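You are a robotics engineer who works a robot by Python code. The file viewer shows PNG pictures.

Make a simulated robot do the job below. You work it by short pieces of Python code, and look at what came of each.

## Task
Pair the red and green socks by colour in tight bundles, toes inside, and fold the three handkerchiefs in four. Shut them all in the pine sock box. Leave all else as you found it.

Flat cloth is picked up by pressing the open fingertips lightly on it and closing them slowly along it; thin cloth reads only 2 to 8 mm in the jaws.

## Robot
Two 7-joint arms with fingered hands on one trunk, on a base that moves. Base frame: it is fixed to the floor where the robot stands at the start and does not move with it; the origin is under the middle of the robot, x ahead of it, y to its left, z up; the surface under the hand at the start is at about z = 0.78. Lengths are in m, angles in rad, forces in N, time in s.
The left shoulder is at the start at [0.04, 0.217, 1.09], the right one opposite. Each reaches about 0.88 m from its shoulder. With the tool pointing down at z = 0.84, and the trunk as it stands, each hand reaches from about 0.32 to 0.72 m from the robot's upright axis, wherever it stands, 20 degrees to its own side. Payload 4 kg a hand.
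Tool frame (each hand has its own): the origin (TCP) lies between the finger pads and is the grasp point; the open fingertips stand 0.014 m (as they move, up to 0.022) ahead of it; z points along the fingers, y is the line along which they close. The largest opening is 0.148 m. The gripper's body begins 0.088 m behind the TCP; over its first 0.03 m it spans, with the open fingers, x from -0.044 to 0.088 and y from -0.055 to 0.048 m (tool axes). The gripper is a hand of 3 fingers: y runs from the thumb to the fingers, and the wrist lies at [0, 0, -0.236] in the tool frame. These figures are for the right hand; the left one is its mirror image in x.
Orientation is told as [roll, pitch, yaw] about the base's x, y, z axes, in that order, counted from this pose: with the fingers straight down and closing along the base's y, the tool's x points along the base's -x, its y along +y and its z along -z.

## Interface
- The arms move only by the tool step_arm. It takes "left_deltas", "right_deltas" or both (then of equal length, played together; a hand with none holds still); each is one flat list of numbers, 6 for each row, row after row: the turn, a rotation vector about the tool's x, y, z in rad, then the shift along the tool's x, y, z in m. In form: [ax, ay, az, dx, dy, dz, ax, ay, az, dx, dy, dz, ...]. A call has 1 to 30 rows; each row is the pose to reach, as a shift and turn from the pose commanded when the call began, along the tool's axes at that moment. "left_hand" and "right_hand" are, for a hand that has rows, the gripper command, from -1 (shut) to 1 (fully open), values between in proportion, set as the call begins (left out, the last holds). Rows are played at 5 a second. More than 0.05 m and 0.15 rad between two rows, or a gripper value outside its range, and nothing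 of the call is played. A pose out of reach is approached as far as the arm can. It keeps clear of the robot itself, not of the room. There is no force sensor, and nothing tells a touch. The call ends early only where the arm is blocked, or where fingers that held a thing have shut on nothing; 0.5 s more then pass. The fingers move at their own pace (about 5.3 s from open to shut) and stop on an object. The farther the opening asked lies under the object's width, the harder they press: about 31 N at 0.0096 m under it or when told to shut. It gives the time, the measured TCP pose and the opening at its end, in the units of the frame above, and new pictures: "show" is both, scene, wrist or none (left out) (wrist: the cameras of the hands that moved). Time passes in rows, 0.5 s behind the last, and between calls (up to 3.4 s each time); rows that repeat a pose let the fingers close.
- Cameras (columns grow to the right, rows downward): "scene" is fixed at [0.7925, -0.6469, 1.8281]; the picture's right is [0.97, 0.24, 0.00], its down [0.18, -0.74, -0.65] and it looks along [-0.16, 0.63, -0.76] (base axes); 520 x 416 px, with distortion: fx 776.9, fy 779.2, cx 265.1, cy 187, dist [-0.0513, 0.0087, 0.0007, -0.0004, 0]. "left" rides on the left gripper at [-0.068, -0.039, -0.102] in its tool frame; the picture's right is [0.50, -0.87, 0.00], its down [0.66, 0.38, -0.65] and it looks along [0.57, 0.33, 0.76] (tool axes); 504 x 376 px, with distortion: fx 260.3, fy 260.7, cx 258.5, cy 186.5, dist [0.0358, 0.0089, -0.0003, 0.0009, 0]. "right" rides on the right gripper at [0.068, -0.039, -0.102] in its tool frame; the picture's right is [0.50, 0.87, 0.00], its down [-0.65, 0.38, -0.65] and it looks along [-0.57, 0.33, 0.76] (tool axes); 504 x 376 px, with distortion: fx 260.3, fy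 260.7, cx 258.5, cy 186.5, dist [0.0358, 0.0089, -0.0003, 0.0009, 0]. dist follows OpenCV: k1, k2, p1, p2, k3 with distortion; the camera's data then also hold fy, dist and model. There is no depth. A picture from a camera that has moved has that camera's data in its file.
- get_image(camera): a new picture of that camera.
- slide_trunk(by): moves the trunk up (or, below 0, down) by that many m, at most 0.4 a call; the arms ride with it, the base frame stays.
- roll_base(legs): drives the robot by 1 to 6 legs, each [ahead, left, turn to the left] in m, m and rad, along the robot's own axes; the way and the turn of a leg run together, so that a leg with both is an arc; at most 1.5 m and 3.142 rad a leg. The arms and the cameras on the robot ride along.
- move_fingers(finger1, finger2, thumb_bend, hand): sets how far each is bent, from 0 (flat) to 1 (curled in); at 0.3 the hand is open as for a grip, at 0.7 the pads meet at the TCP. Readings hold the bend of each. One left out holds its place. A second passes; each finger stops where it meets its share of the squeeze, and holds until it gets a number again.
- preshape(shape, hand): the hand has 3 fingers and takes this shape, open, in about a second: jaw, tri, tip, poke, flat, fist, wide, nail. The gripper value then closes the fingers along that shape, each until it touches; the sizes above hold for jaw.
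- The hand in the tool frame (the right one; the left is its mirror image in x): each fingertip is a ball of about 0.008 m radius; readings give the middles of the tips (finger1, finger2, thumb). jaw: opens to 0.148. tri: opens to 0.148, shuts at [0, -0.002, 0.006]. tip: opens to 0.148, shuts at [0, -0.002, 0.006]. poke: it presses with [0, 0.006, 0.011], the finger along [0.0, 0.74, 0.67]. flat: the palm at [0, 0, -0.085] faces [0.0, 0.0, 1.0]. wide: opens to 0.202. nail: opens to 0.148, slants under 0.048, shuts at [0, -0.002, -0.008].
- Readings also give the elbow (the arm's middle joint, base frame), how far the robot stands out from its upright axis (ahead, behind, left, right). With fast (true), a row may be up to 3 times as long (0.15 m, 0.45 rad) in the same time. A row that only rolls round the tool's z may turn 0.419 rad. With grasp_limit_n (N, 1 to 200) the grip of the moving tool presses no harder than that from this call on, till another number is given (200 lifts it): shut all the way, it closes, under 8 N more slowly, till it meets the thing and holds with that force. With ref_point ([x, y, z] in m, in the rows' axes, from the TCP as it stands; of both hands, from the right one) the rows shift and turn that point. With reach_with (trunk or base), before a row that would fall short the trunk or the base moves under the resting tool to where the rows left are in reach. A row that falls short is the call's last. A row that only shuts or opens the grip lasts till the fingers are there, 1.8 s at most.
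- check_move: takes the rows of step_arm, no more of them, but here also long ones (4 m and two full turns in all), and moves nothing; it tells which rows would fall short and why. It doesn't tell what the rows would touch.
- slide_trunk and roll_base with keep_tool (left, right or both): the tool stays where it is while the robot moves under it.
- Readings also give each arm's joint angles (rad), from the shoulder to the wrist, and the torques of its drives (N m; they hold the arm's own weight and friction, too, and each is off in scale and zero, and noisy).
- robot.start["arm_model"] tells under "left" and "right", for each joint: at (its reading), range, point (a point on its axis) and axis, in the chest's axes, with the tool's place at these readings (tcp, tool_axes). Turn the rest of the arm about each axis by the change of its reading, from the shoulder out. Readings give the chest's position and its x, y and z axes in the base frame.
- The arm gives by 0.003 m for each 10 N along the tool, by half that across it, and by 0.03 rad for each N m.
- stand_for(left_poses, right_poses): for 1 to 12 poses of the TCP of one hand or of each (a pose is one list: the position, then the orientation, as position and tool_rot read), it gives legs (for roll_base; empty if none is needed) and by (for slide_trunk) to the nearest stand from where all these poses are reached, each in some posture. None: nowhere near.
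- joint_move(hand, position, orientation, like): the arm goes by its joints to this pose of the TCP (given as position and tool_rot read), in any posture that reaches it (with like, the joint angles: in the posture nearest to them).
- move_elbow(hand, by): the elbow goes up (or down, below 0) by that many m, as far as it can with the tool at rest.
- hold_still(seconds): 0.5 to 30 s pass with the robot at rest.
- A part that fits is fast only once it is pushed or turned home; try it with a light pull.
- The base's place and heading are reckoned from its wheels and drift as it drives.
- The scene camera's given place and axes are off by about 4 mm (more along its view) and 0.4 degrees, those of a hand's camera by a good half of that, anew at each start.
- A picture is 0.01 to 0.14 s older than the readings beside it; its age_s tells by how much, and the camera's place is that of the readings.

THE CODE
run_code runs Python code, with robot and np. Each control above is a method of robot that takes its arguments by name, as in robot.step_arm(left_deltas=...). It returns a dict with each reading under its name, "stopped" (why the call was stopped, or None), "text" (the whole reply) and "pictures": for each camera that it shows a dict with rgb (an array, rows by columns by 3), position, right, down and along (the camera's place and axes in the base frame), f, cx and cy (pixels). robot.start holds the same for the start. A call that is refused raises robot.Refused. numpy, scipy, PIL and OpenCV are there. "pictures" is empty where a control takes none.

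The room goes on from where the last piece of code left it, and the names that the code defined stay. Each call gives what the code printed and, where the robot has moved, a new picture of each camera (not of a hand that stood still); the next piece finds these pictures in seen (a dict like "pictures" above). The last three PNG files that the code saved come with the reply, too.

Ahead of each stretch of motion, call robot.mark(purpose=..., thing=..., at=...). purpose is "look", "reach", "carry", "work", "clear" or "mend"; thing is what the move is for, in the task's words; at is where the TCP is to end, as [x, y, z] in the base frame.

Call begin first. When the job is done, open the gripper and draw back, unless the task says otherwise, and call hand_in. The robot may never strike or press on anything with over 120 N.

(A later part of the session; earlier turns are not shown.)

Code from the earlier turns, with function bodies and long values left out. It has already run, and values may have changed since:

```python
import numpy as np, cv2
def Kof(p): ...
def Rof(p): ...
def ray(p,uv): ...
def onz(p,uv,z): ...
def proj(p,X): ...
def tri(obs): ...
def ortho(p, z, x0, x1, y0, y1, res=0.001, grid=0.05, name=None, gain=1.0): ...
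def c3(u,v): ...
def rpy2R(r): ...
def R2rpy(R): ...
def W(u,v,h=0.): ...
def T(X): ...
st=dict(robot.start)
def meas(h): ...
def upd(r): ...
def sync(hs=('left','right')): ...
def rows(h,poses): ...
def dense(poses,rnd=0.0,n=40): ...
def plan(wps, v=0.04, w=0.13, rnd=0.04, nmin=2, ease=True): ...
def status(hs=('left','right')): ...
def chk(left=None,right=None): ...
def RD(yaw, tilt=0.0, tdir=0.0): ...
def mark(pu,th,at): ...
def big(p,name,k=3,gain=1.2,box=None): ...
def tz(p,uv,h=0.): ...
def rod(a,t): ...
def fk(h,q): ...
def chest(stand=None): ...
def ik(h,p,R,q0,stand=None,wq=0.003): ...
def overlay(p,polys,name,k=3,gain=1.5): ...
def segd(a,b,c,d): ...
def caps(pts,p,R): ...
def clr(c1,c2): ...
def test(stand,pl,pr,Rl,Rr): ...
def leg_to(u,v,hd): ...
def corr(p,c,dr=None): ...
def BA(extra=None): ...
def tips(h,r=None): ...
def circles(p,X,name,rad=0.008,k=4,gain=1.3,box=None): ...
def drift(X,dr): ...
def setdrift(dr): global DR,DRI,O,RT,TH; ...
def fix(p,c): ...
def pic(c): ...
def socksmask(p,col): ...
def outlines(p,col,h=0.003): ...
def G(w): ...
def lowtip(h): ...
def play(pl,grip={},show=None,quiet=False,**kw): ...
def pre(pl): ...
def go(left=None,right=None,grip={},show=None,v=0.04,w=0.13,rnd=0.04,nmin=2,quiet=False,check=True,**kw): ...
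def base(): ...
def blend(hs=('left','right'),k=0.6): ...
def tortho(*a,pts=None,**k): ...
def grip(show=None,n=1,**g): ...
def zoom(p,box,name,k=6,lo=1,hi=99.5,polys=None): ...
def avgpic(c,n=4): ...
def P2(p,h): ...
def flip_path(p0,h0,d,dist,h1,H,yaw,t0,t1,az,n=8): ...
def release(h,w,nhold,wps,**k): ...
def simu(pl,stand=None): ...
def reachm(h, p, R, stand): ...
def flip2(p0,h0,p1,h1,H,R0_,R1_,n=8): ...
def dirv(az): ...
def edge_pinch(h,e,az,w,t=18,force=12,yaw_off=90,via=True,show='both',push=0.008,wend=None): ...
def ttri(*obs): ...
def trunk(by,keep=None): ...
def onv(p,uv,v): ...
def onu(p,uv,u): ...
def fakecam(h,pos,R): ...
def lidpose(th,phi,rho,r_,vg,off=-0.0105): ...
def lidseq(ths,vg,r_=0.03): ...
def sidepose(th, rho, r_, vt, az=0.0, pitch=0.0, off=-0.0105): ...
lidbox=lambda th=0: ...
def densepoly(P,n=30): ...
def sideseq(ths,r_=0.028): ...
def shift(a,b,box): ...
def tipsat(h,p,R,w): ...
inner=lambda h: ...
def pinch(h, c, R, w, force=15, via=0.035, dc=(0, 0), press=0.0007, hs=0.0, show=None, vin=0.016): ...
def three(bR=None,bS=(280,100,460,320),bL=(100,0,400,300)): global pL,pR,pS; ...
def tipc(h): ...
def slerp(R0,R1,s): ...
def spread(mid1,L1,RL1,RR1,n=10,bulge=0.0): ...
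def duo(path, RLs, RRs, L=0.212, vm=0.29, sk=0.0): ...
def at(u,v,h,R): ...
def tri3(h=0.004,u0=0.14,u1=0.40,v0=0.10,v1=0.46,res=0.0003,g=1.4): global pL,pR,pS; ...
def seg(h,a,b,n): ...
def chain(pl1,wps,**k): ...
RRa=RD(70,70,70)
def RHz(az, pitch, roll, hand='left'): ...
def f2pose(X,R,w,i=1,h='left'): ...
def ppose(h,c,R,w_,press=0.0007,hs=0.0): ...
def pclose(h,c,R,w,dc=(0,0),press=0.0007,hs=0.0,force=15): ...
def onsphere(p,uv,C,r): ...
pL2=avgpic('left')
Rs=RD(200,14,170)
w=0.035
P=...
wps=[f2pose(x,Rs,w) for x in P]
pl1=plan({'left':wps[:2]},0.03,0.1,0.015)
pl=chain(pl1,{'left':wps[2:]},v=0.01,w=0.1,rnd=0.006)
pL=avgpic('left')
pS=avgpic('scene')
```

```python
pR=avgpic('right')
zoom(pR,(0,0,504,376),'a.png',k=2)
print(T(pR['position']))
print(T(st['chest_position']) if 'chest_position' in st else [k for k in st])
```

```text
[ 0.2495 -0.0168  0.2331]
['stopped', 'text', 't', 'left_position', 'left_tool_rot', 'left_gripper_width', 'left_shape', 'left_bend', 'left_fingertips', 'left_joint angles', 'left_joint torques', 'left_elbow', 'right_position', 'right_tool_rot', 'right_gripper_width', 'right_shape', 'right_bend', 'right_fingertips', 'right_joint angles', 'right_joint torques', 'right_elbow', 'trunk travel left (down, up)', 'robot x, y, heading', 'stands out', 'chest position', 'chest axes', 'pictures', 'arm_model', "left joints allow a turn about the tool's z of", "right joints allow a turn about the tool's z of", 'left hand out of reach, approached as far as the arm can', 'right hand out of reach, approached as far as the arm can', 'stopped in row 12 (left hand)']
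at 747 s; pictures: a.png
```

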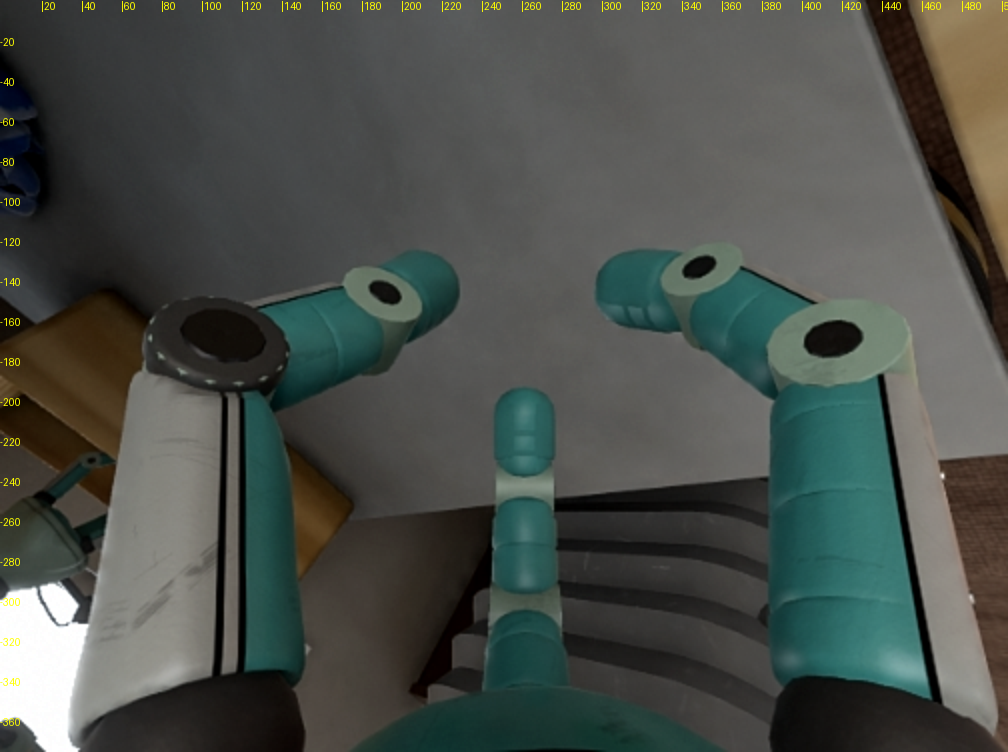

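```python
def lidclr(pl,h='left'):
    # least clearance (m) of the arm's capsules to the open lid and the box's walls
    q=np.array(st[h+'_joint angles']);out=[]
    a=np.radians(100);d=np.array([-np.cos(a),0,np.sin(a)]);n=np.array([np.sin(a),0,np.cos(a)]);H=np.array([0.381,0,0.122])
    for p,R in pl[h]:
        q,er,pts=ik(h,p,R,q,None);m=9;mb=9
        for A,B,r in caps(pts,p,R):
            X=T(np.linspace(A,B,8))
            s=(X-H)@d;t=(X-H)@n
            dd=np.sqrt(np.maximum(0,np.maximum(-s,s-0.37))**2+np.maximum(0,np.maximum(-t,t-0.012))**2+np.maximum(0,np.maximum(0.612-X[:,1],X[:,1]-0.886))**2)
            m=min(m,dd.min()-r)
            lo=np.array([0.019,0.615,0]);hi=np.array([0.378,0.883,0.12])
            mb=min(mb,np.linalg.norm(np.maximum(0,np.maximum(lo-X,X-hi)),axis=1).min()-r)
        out.append((round(m*1000),round(mb*1000),round(er*1000)))
    print(out);print(q.round(2))
Rv=RD(30,22,0)
wps=[at(0.2,0.735,0.17,RD(195,8,170)),at(0.23,0.60,0.19,RD(125)),at(0.30,0.50,0.185,RD(55,8,0)),at(0.445,0.505,0.155,Rv)]
pl=plan({'left':wps},0.04,0.16,0.04)
print(len(pl['left']),pre(pl));lidclr(pl)
```

```text
24 True
[(108, 13, 0), (120, 42, 0), (131, 78, 0), (133, 89, 0), (132, 95, 0), (131, 98, 0), (129, 100, 0), (128, 103, 0), (126, 105, 0), (124, 108, 0), (120, 109, 0), (116, 111, 0), (113, 114, 0), (110, 117, 0), (107, 120, 0), (106, 125, 0), (106, 129, 0), (105, 133, 0), (102, 136, 0), (92, 136, 0), (72, 129, 0), (58, 121, 0), (53, 115, 0), (52, 114, 0)]
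[ 1.73  0.64 -1.84  1.31 -2.06  1.36 -0.63]
at 747 s; pictures: scene
```

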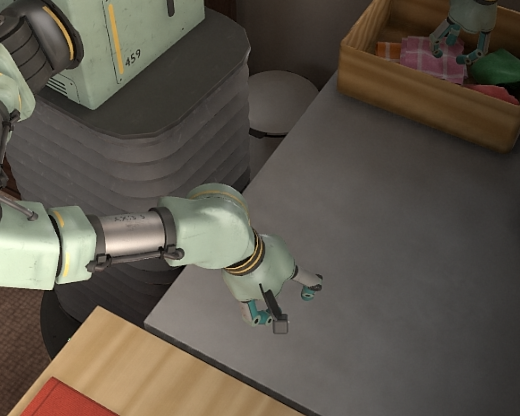

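```python
mark('reach','blue handkerchief',W(0.445,0.505,0.155))
play(pl,grip={'left':G(0.045)})
pB1=avgpic('left')
zoom(pB1,(80,0,440,230),'a.png',k=3)
tortho(pB1,0.015,0.40,0.62,0.38,0.68,0.0003,0.02,'c.png',2.5)
print(T(pB1['position']))
```

```text
Traceback (most recent call last):
  File "code236", line 2, in <module>
    play(pl,grip={'left':G(0.045)})
    ~~~~^^^^^^^^^^^^^^^^^^^^^^^^^^^
  File "code15", line 14, in play
    r=upd(robot.step_arm(**a,**kw))
          ~~~~~~~~~~~~~~^^^^^^^^^^
Refused: row 5 steps farther than a row can; nothing moved
at 747 s; pictures: scene
```

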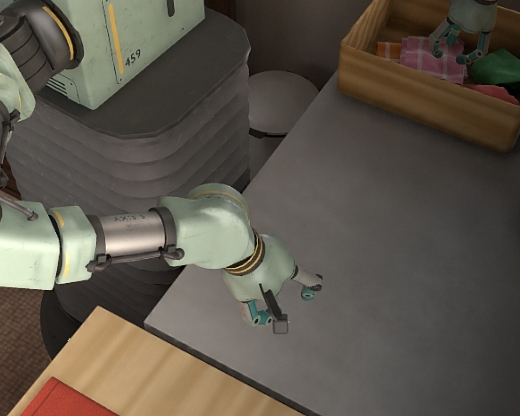

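```python
pl=plan({'left':wps},0.04,0.14,0.04);print(len(pl['left']))
play(pl,grip={'left':G(0.045)})
pB1=avgpic('left')
zoom(pB1,(80,0,440,230),'a.png',k=3)
tortho(pB1,0.015,0.40,0.62,0.38,0.68,0.0003,0.02,'c.png',2.5)
print(T(pB1['position']))
```

```text
26
left T [0.4435 0.5053 0.1614] err mm [0.8 0.  0.8] rot err 0.003 w 0.0445 q [1.733, 0.651, -1.852, 1.342, -2.072, 1.356, -0.604] elb [0.1276 0.6699 0.413 ]
[0.4798 0.5038 0.286 ]
at 753 s; pictures: scene, left, a.png, c.png
```

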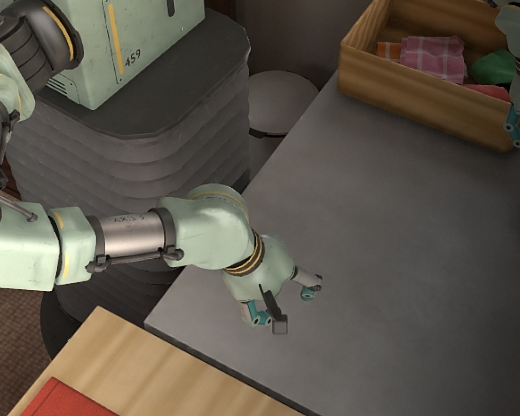

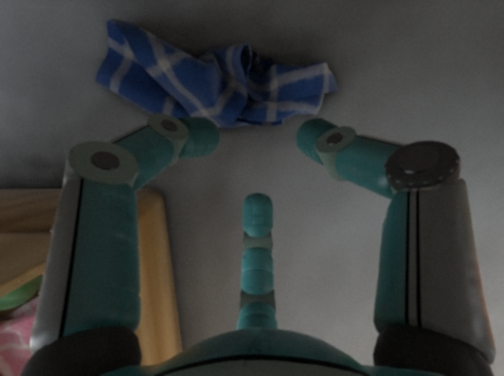

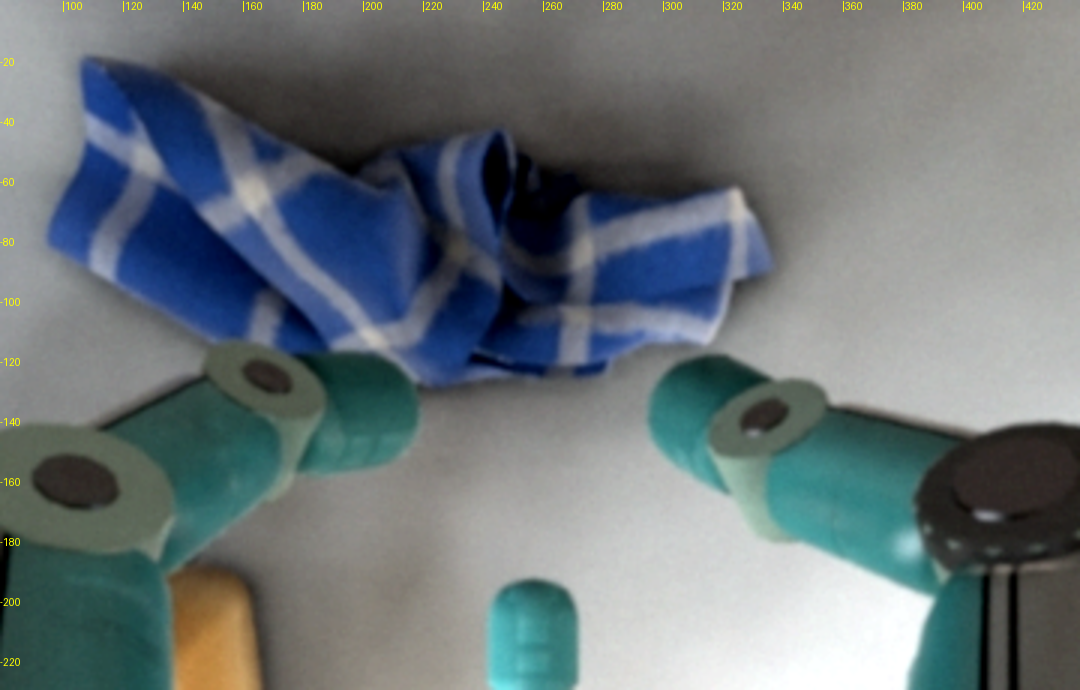

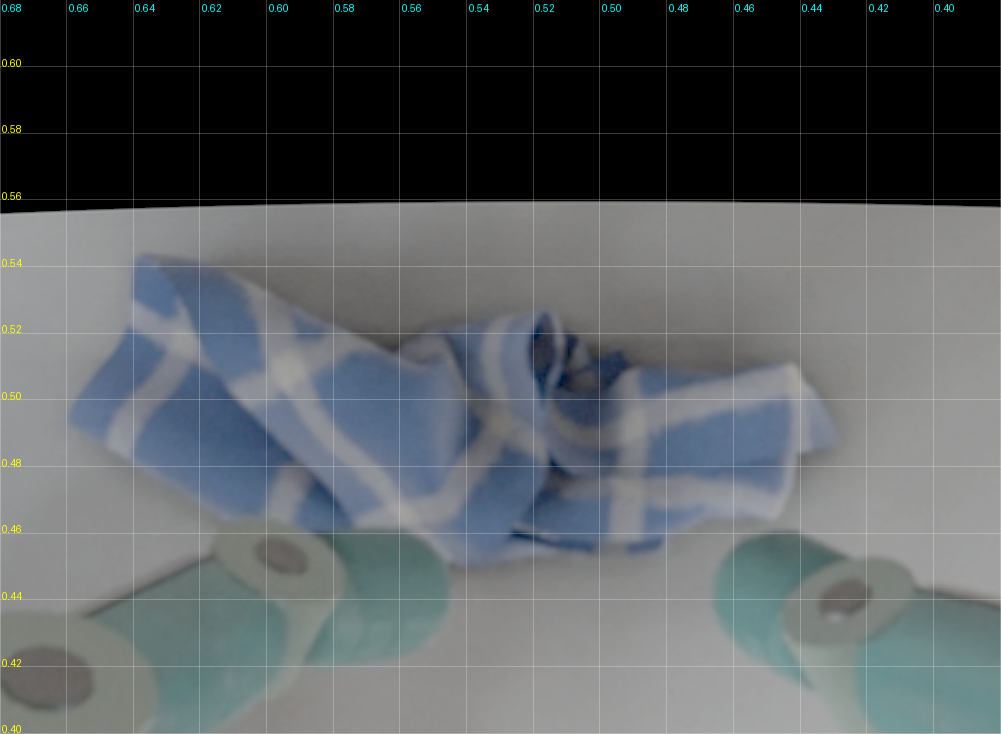

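```python
mark('reach','blue handkerchief',W(0.465,0.435,0.085))
Rv2=RD(30,24,-10)
go(left=at(0.465,0.425,0.085,Rv2),v=0.03)
pB2=avgpic('left')
zoom(pB2,(60,0,360,200),'a.png',k=4)
zoom(pB1,(230,30,360,140),'b.png',k=8)
tortho(pB2,0.015,0.42,0.56,0.38,0.60,0.0002,0.02,'c.png',2.0)
print(T(pB2['position']))
```

```text
left T [0.463  0.426  0.0912] err mm [0.5 0.4 0.7] rot err 0.003 w 0.0445 q [1.562, 0.496, -1.799, 1.223, -2.117, 1.199, -0.463] elb [0.1531 0.6169 0.363 ]
[0.4953 0.4328 0.2165]
at 755 s; pictures: scene, left, a.png, b.png, c.png
```

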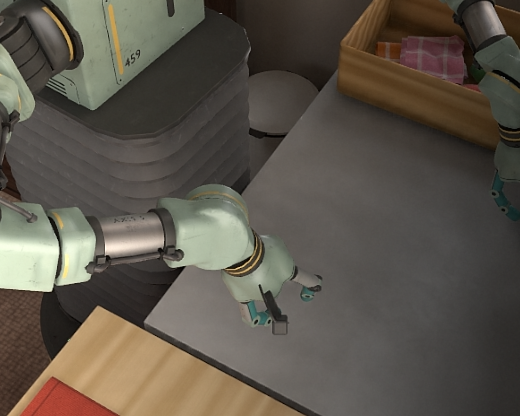

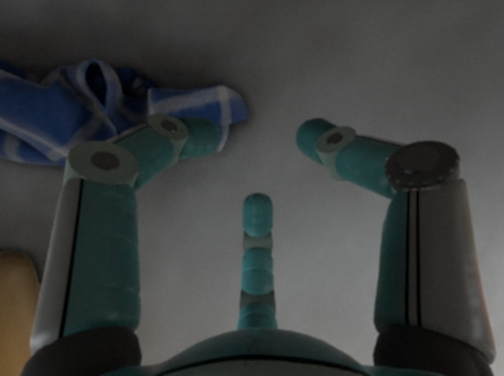

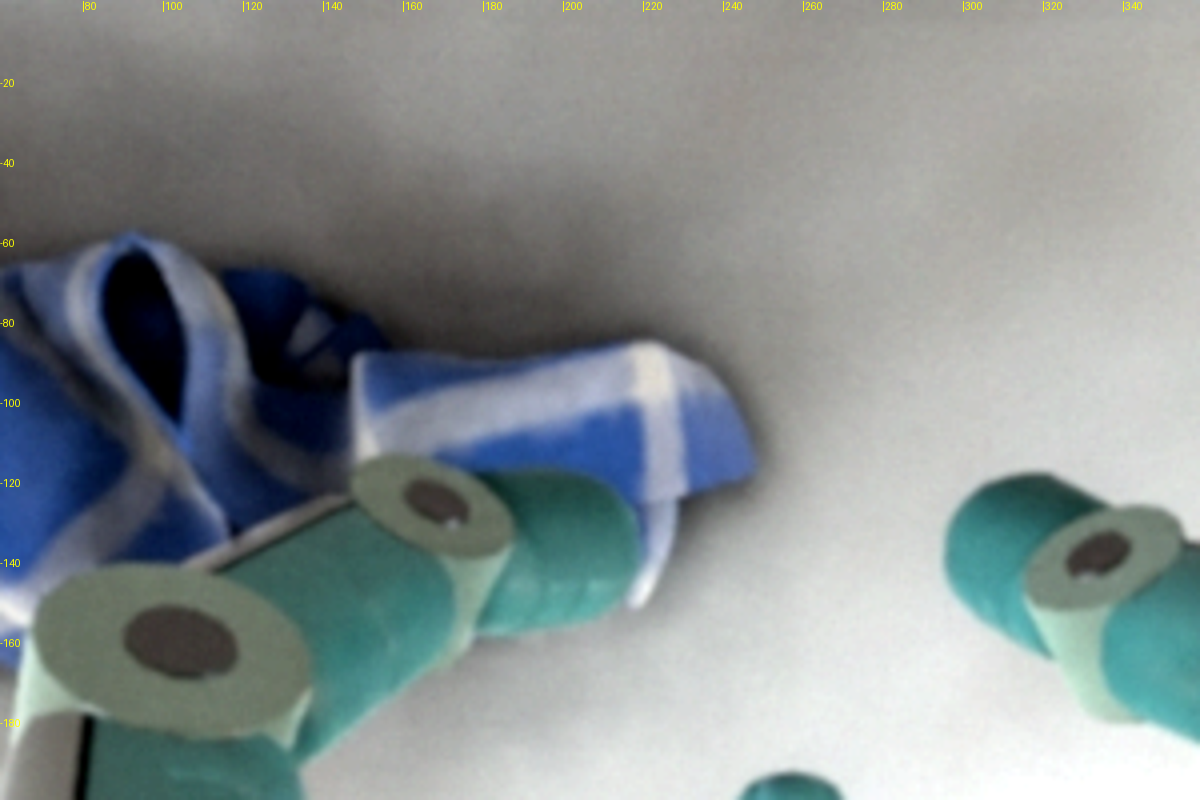

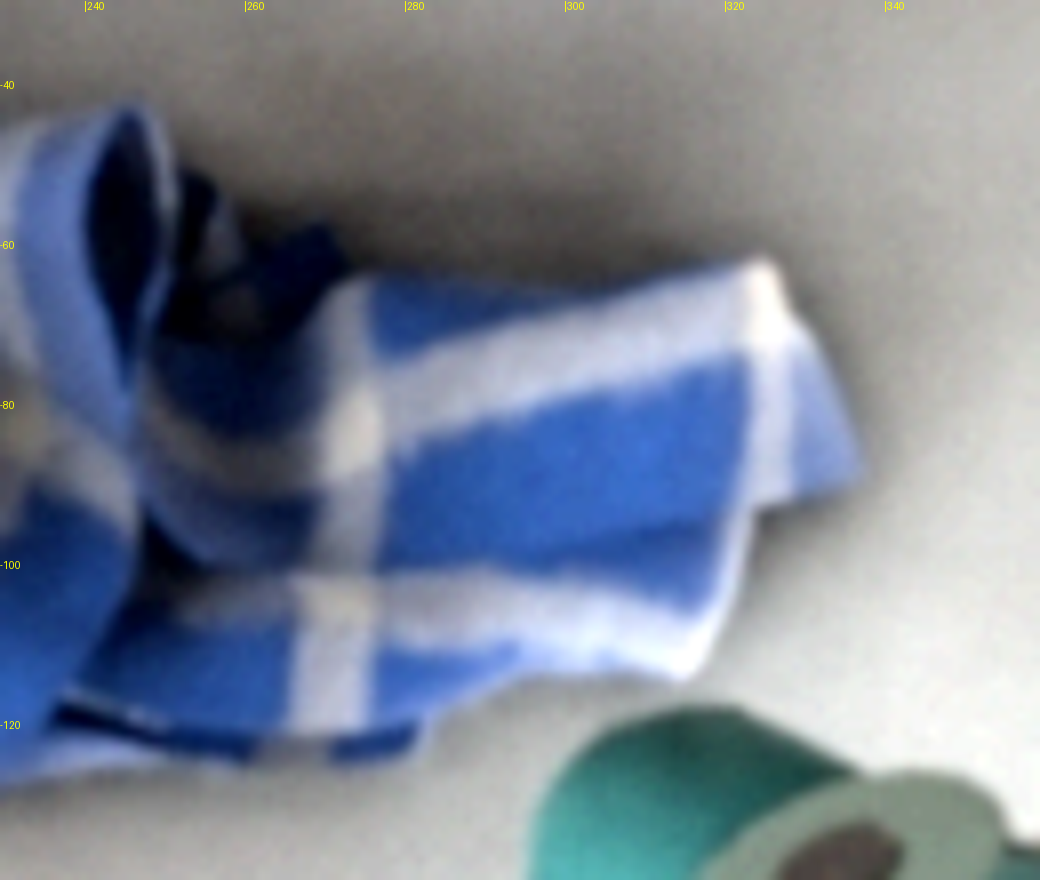

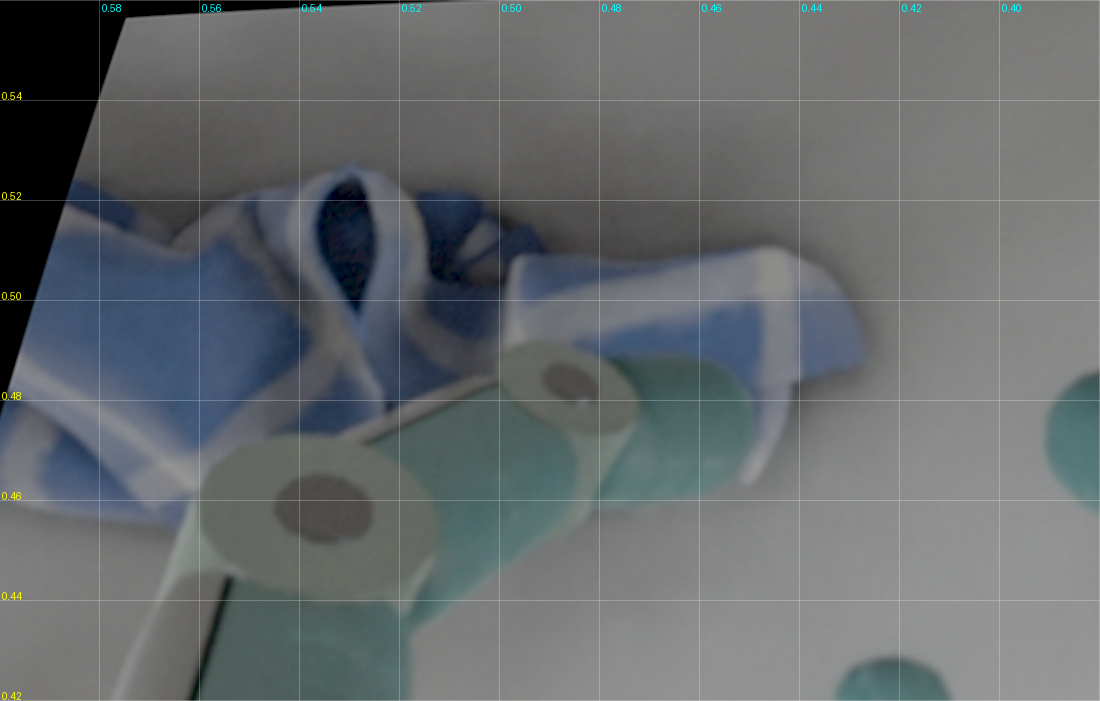

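```python
for n,a,b in [('corner',(336.8,87.5),(248,115)),('cross1',(324.5,66.5),(221.5,92)),('stripe end',(325.5,91.5),(224.5,122.5)),('lower',(314.5,113.5),(218.5,150)),('cross2',(272,84),(153,107)),('loop top',(245,42.5),(92.5,57))]:
    print(n,ttri((pB1,a),(pB2,b)))
pR=avgpic('right');zoom(pR,(0,10,70,130),'a.png',k=9,hi=90)
pS=avgpic('scene');zoom(pS,(440,130,520,290),'b.png',k=6)
```

```text
[0.4894 0.4272 0.0078] [array([-0. , -0.2]), array([0.1, 0.2])]
corner [0.4894 0.4272 0.0078]
[0.5057 0.4453 0.0274] [array([0. , 0.5]), array([-0.1, -0.7])]
cross1 [0.5057 0.4453 0.0274]
[0.4854 0.4439 0.0329] [array([-0. , -0.3]), array([0.1, 0.4])]
stripe end [0.4854 0.4439 0.0329]
[0.4654 0.4501 0.0222] [array([0., 0.]), array([-0. , -0.1])]
lower [0.4654 0.4501 0.0222]
[0.494  0.4923 0.0241] [array([-0.2, -2.4]), array([0.8, 3.1])]
cross2 [0.494  0.4923 0.0241]
[0.5225 0.5158 0.044 ] [array([-0. , -0.5]), array([0.2, 0.7])]
loop top [0.5225 0.5158 0.044 ]
at 755 s; pictures: a.png, b.png
```

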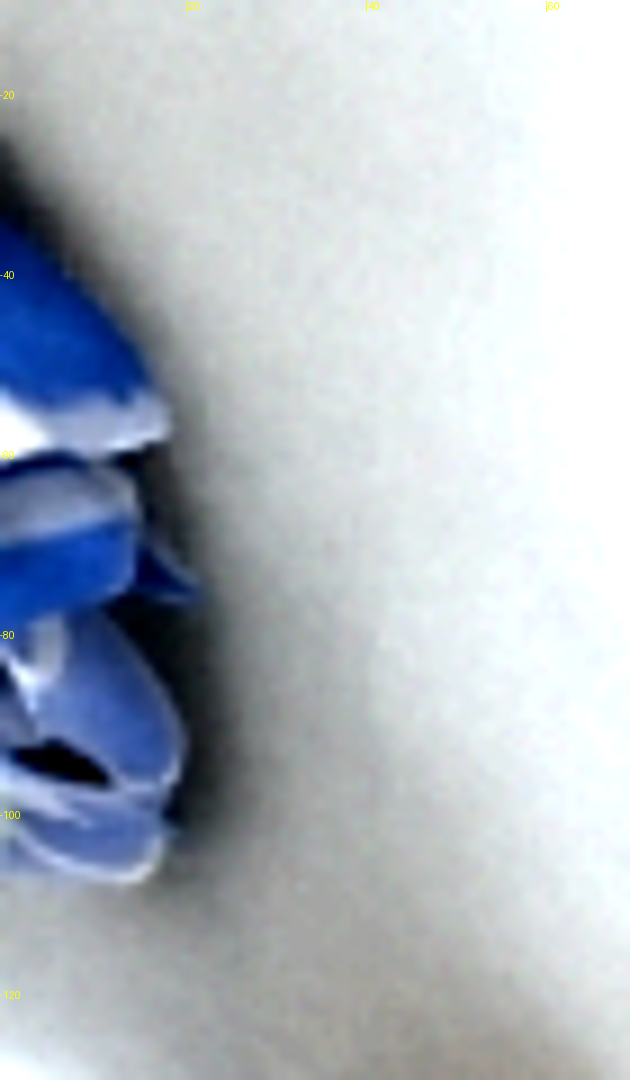

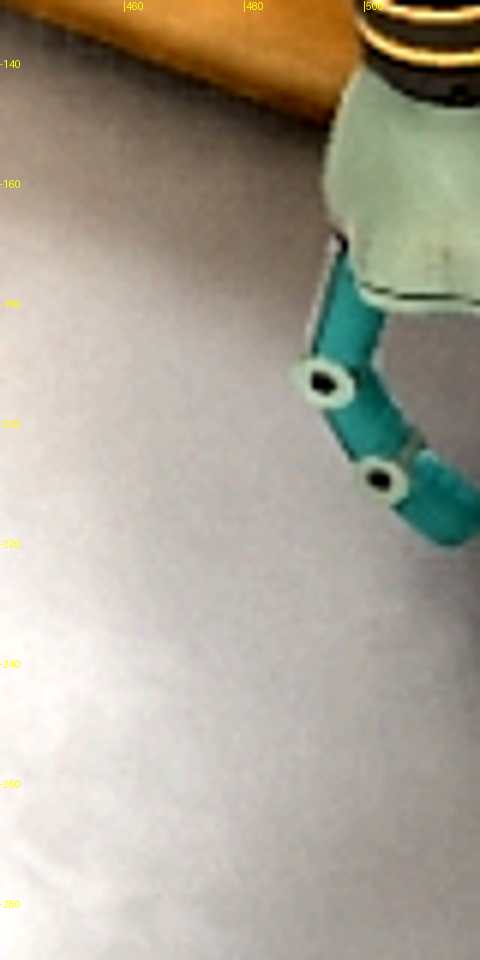

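```python
c=(0.492,0.448)
p0=ppose('left',c,Rv2,0.055,0,0.003)
print(T(tipsat('left',*p0,0.055)),reachm('left',*p0,None))
lidclr({'left':[p0]})
mark('reach','blue handkerchief',W(c[0],c[1],0.015))
pinch('left',c,Rv2,0.055,via=0.04,hs=0.003,press=0)
pL=avgpic('left');zoom(pL,(100,20,400,260),'a.png',k=4)
```

```text
[[0.5087 0.4789 0.0324]
 [0.4595 0.4475 0.0132]
 [0.5078 0.4176 0.0367]] 0.033193386227895916
[(81, 116, 0)]
[ 1.44  0.43 -1.76  0.94 -2.03  1.09 -0.64]
left T [0.4909 0.4494 0.0336] err mm [1.5 0.6 0.7] rot err 0.002 w 0.0545 q [1.438, 0.436, -1.765, 0.965, -2.046, 1.079, -0.618] elb [0.1557 0.5968 0.321 ]
[0.0249 0.0057 0.0295]
left T [0.4906 0.4493 0.0237] err mm [1.2 0.6 1.8] rot err 0.004 w 0.0 q [1.419, 0.429, -1.763, 0.948, -2.047, 1.063, -0.618] elb [0.1553 0.5946 0.3141]
[[-0.0068, 0.0059, 0.0079], [0.008, 0.0056, 0.0069], [0.0001, -0.0076, 0.0079]] [0.0091 0.0054 0.0104]
at 762 s; pictures: scene, left, a.png
```

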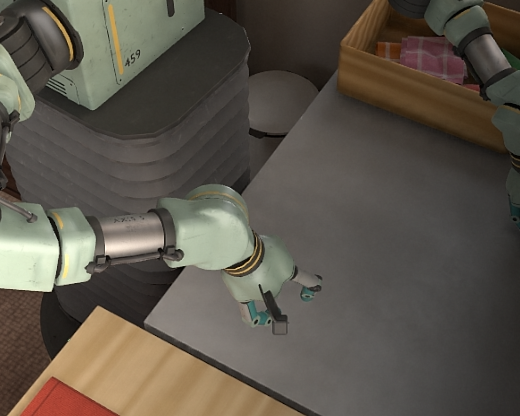

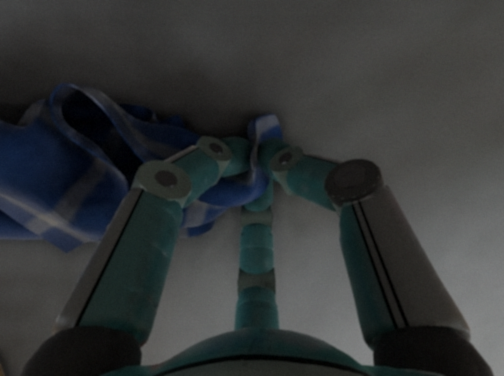

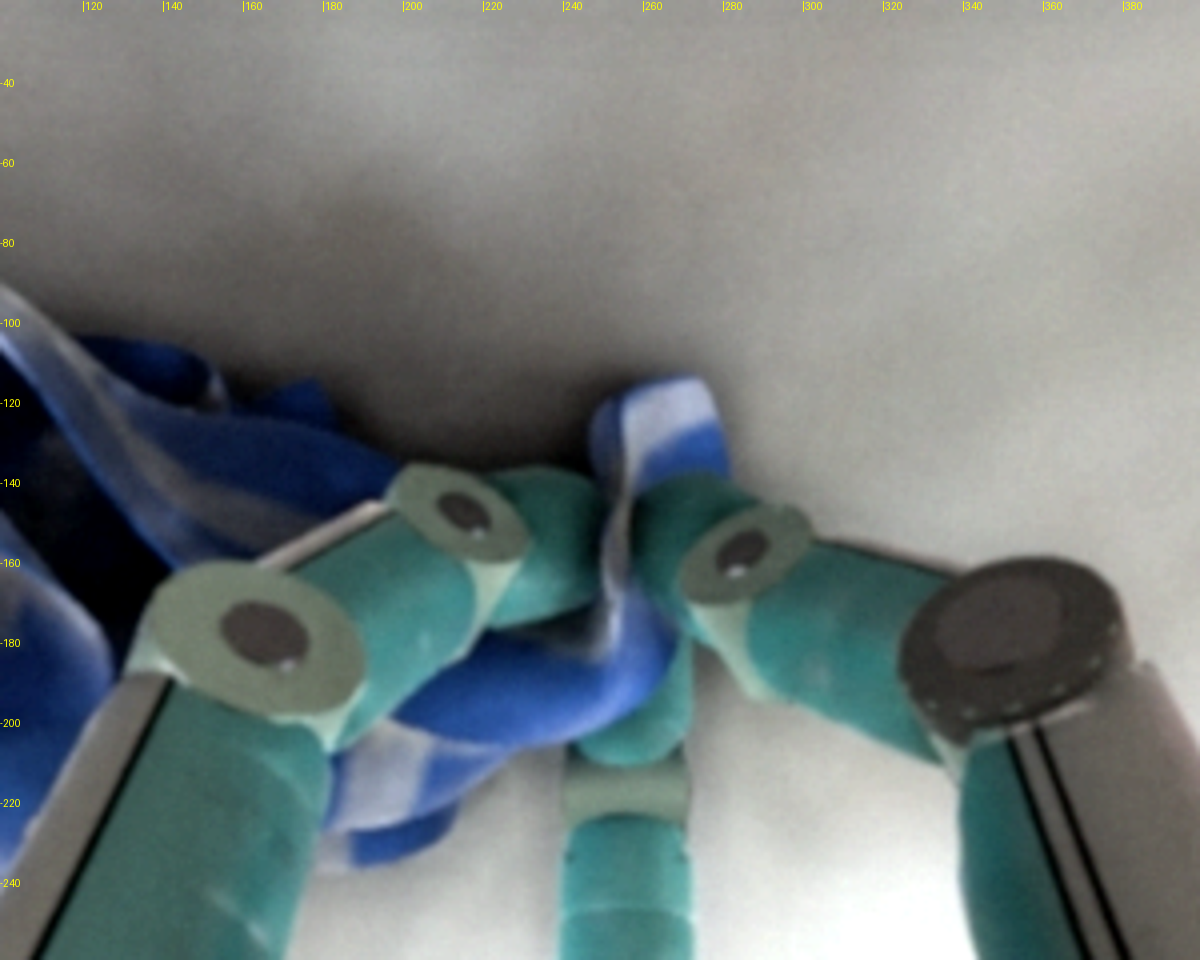

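```python
import linecache
ks=sorted([k for k in linecache.cache if str(k).startswith('code')],key=lambda k:int(k[4:]))
src={k:''.join(linecache.cache[k][2]) for k in ks}
import re
RLh3=RD(60,38,-40)
wl=[at(0.482,0.44,0.10,Rv2),at(0.425,0.40,0.29,RD(45,30,-25)),at(0.285,0.335,0.465,RLh3)]
wr_=[at(0.205,0.07,0.15,RD(105,30,60)),at(0.205,0.085,0.16,RD(88,50,65)),at(0.22,0.125,0.165,RRa)]
pl=plan({'left':wl,'right':wr_},v=0.03,w=0.12,rnd=0.05)
ok=pre(pl);print(ok,len(pl['left']));lidclr(pl)
if ok:
    mark('carry','blue handkerchief',wl[-1][0]);play(pl,grip={'right':G(0.045)})
    three(bR=(60,0,460,300),bS=(280,0,520,330),bL=(80,0,420,280))
```

```text
True 20
[(82, 116, 0), (84, 122, 0), (89, 130, 0), (95, 139, 0), (99, 151, 0), (105, 165, 0), (112, 182, 0), (120, 201, 0), (126, 221, 0), (133, 235, 0), (143, 240, 0), (153, 245, 0), (166, 249, 0), (180, 253, 0), (195, 258, 0), (211, 262, 0), (227, 265, 0), (245, 268, 0), (258, 270, 0), (265, 271, 0)]
[ 2.13  0.65 -1.43  1.74 -1.88  1.65  0.26]
left T [0.2826 0.337  0.4705] err mm [ 0.3 -0.4  0.8] rot err 0.004 w 0.0 q [2.126, 0.649, -1.419, 1.761, -1.894, 1.66, 0.271] elb [0.0821 0.6726 0.539 ]
right T [0.2184 0.1199 0.1674] err mm [0.4 0.1 0.3] rot err 0.001 w 0.045 q [1.264, 1.096, -1.593, 1.946, -0.728, 0.492, 0.11] elb [-0.0705 -0.2589  0.313 ]
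at 768 s; pictures: scene, right, left, a.png, b.png, c.png
```

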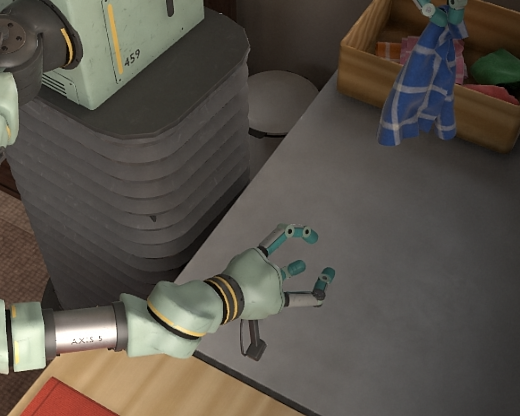

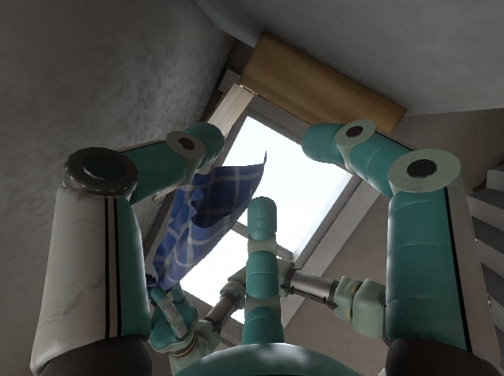

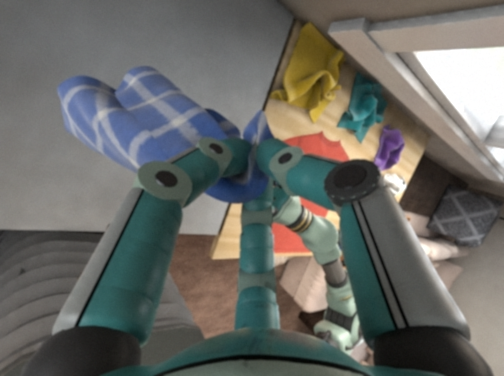

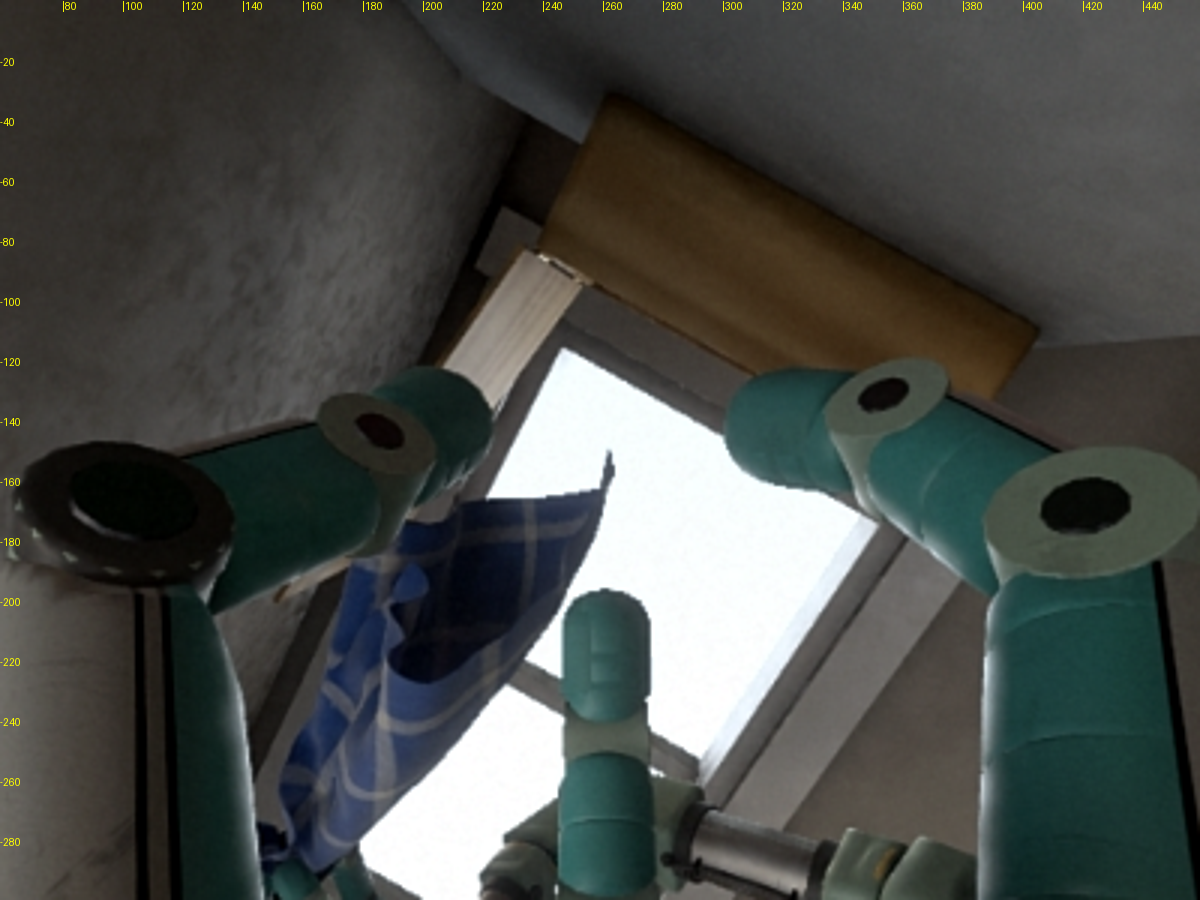

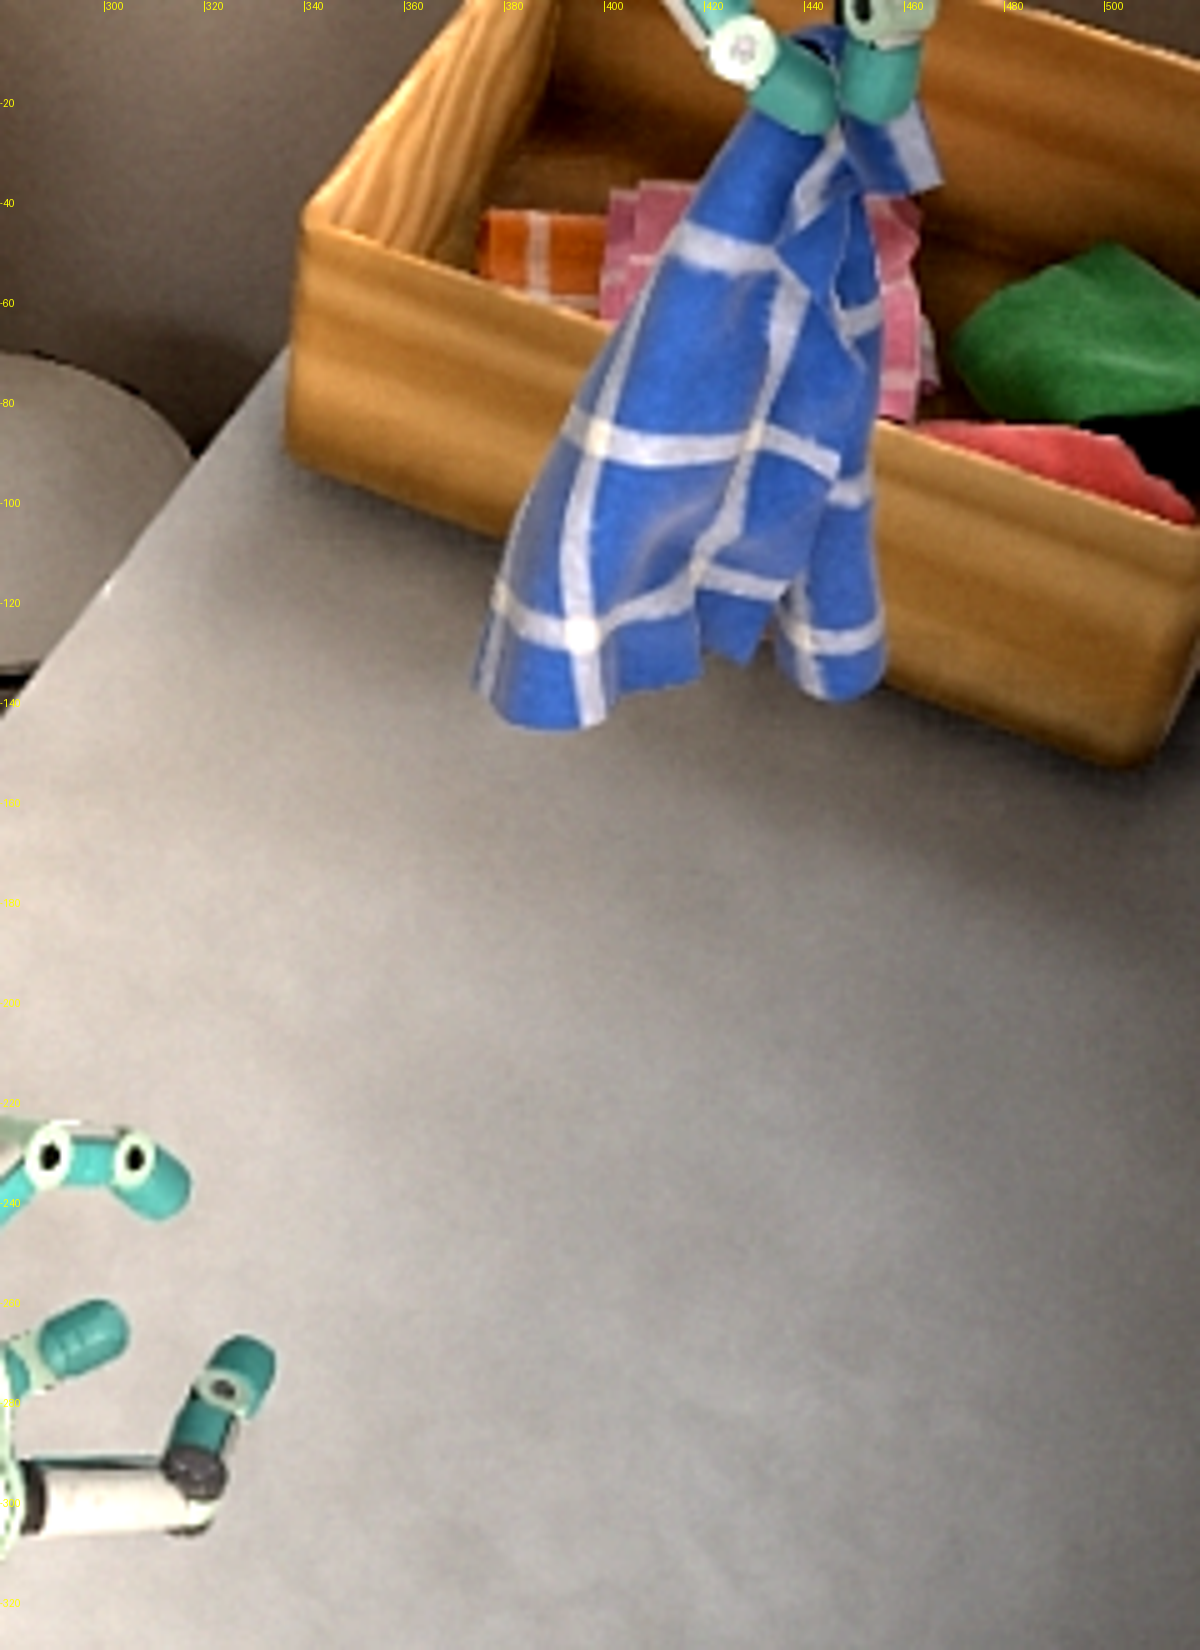

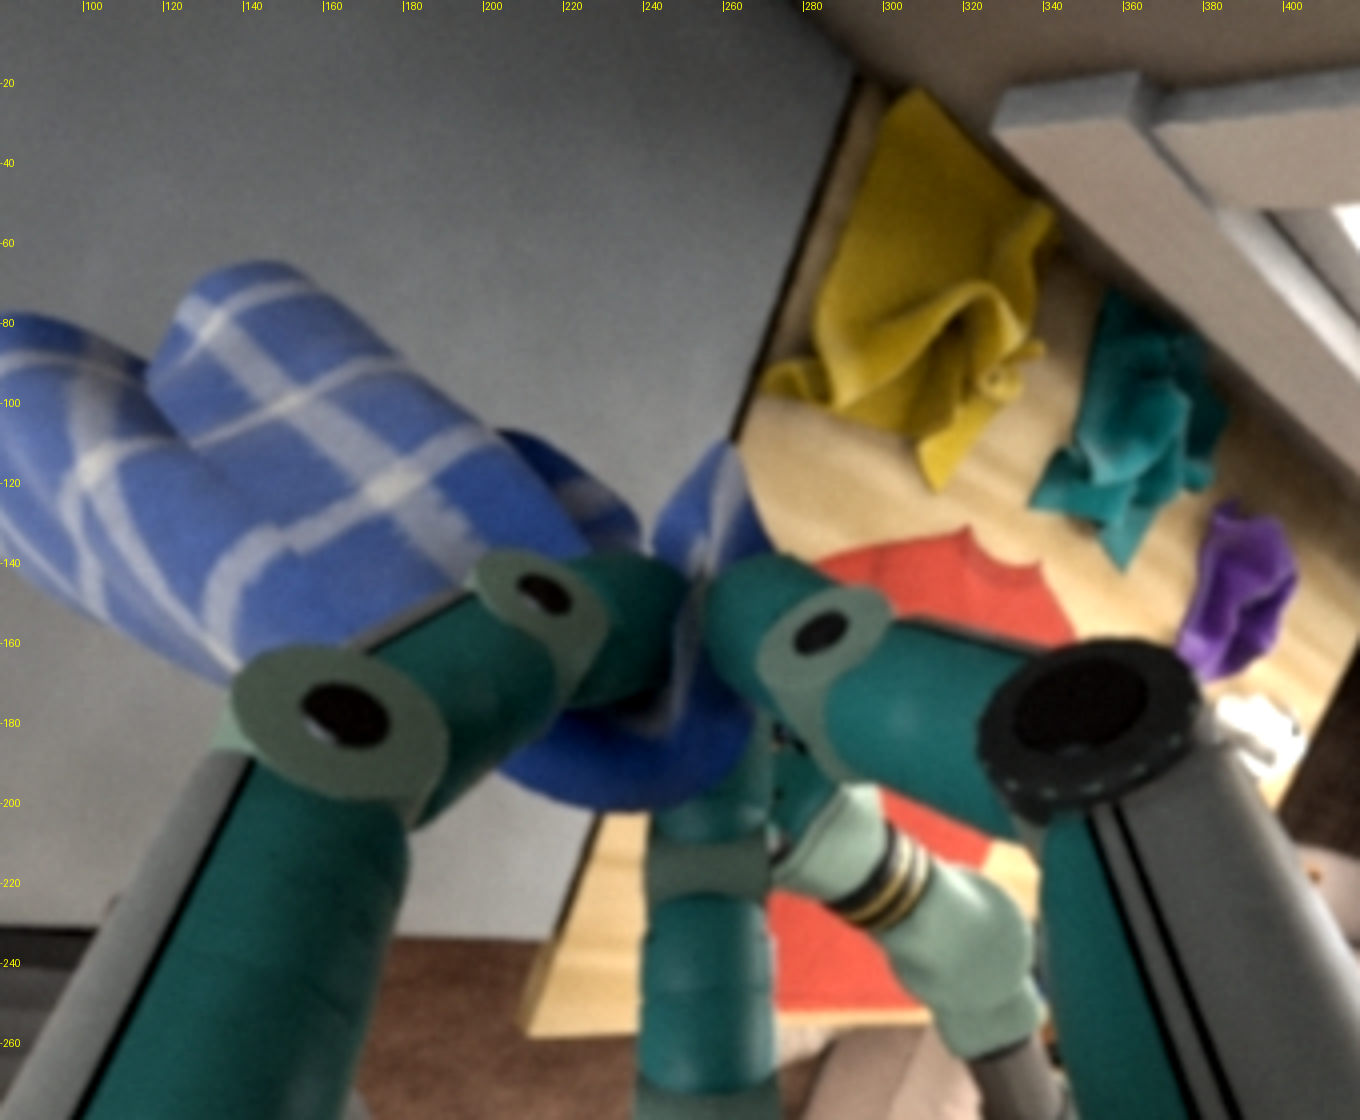

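```python
pR=avgpic('right');pL=avgpic('left');pS=avgpic('scene')
def zg(p,box,name,k=6,gam=0.6,hi=None):
    a=p['rgb'][box[1]:box[3],box[0]:box[2]].astype(float)/(hi or 255)
    q=dict(p);r=p['rgb'].copy();r[box[1]:box[3],box[0]:box[2]]=(np.clip(a,0,1)**gam*255).astype(np.uint8);q['rgb']=r
    zoom(q,box,name,k=k,lo=0,hi=100)
zg(pR,(140,135,290,295),'a.png',7,0.7,150)
zoom(pL,(40,50,250,200),'c.png',k=5)
# where the right camera's ray to the tip passes, and its place in the other two pictures
A=tipc('left')
for h in (0.13,0.15,0.17,0.19,0.21):
    X=tz(pR,(262,150),h);Xw=W(X[0],X[1],h);print(h,X.round(3),round(np.linalg.norm(Xw-A),3),proj(pS,Xw[None]).round(0),proj(pL,Xw[None]).round(0))
```

```text
0.13 [ 0.212 -0.064  0.13 ] 0.526 [[239. 378.]] [[289. 187.]]
0.15 [0.221 0.076 0.15 ] 0.413 [[296. 293.]] [[252. 176.]]
0.17 [0.229 0.215 0.17 ] 0.323 [[347. 216.]] [[198. 161.]]
0.19 [0.238 0.354 0.19 ] 0.28 [[393. 148.]] [[107. 134.]]
0.21 [0.247 0.494 0.21 ] 0.303 [[434.  86.]] [[-92.  75.]]
at 768 s; pictures: a.png, c.png
```

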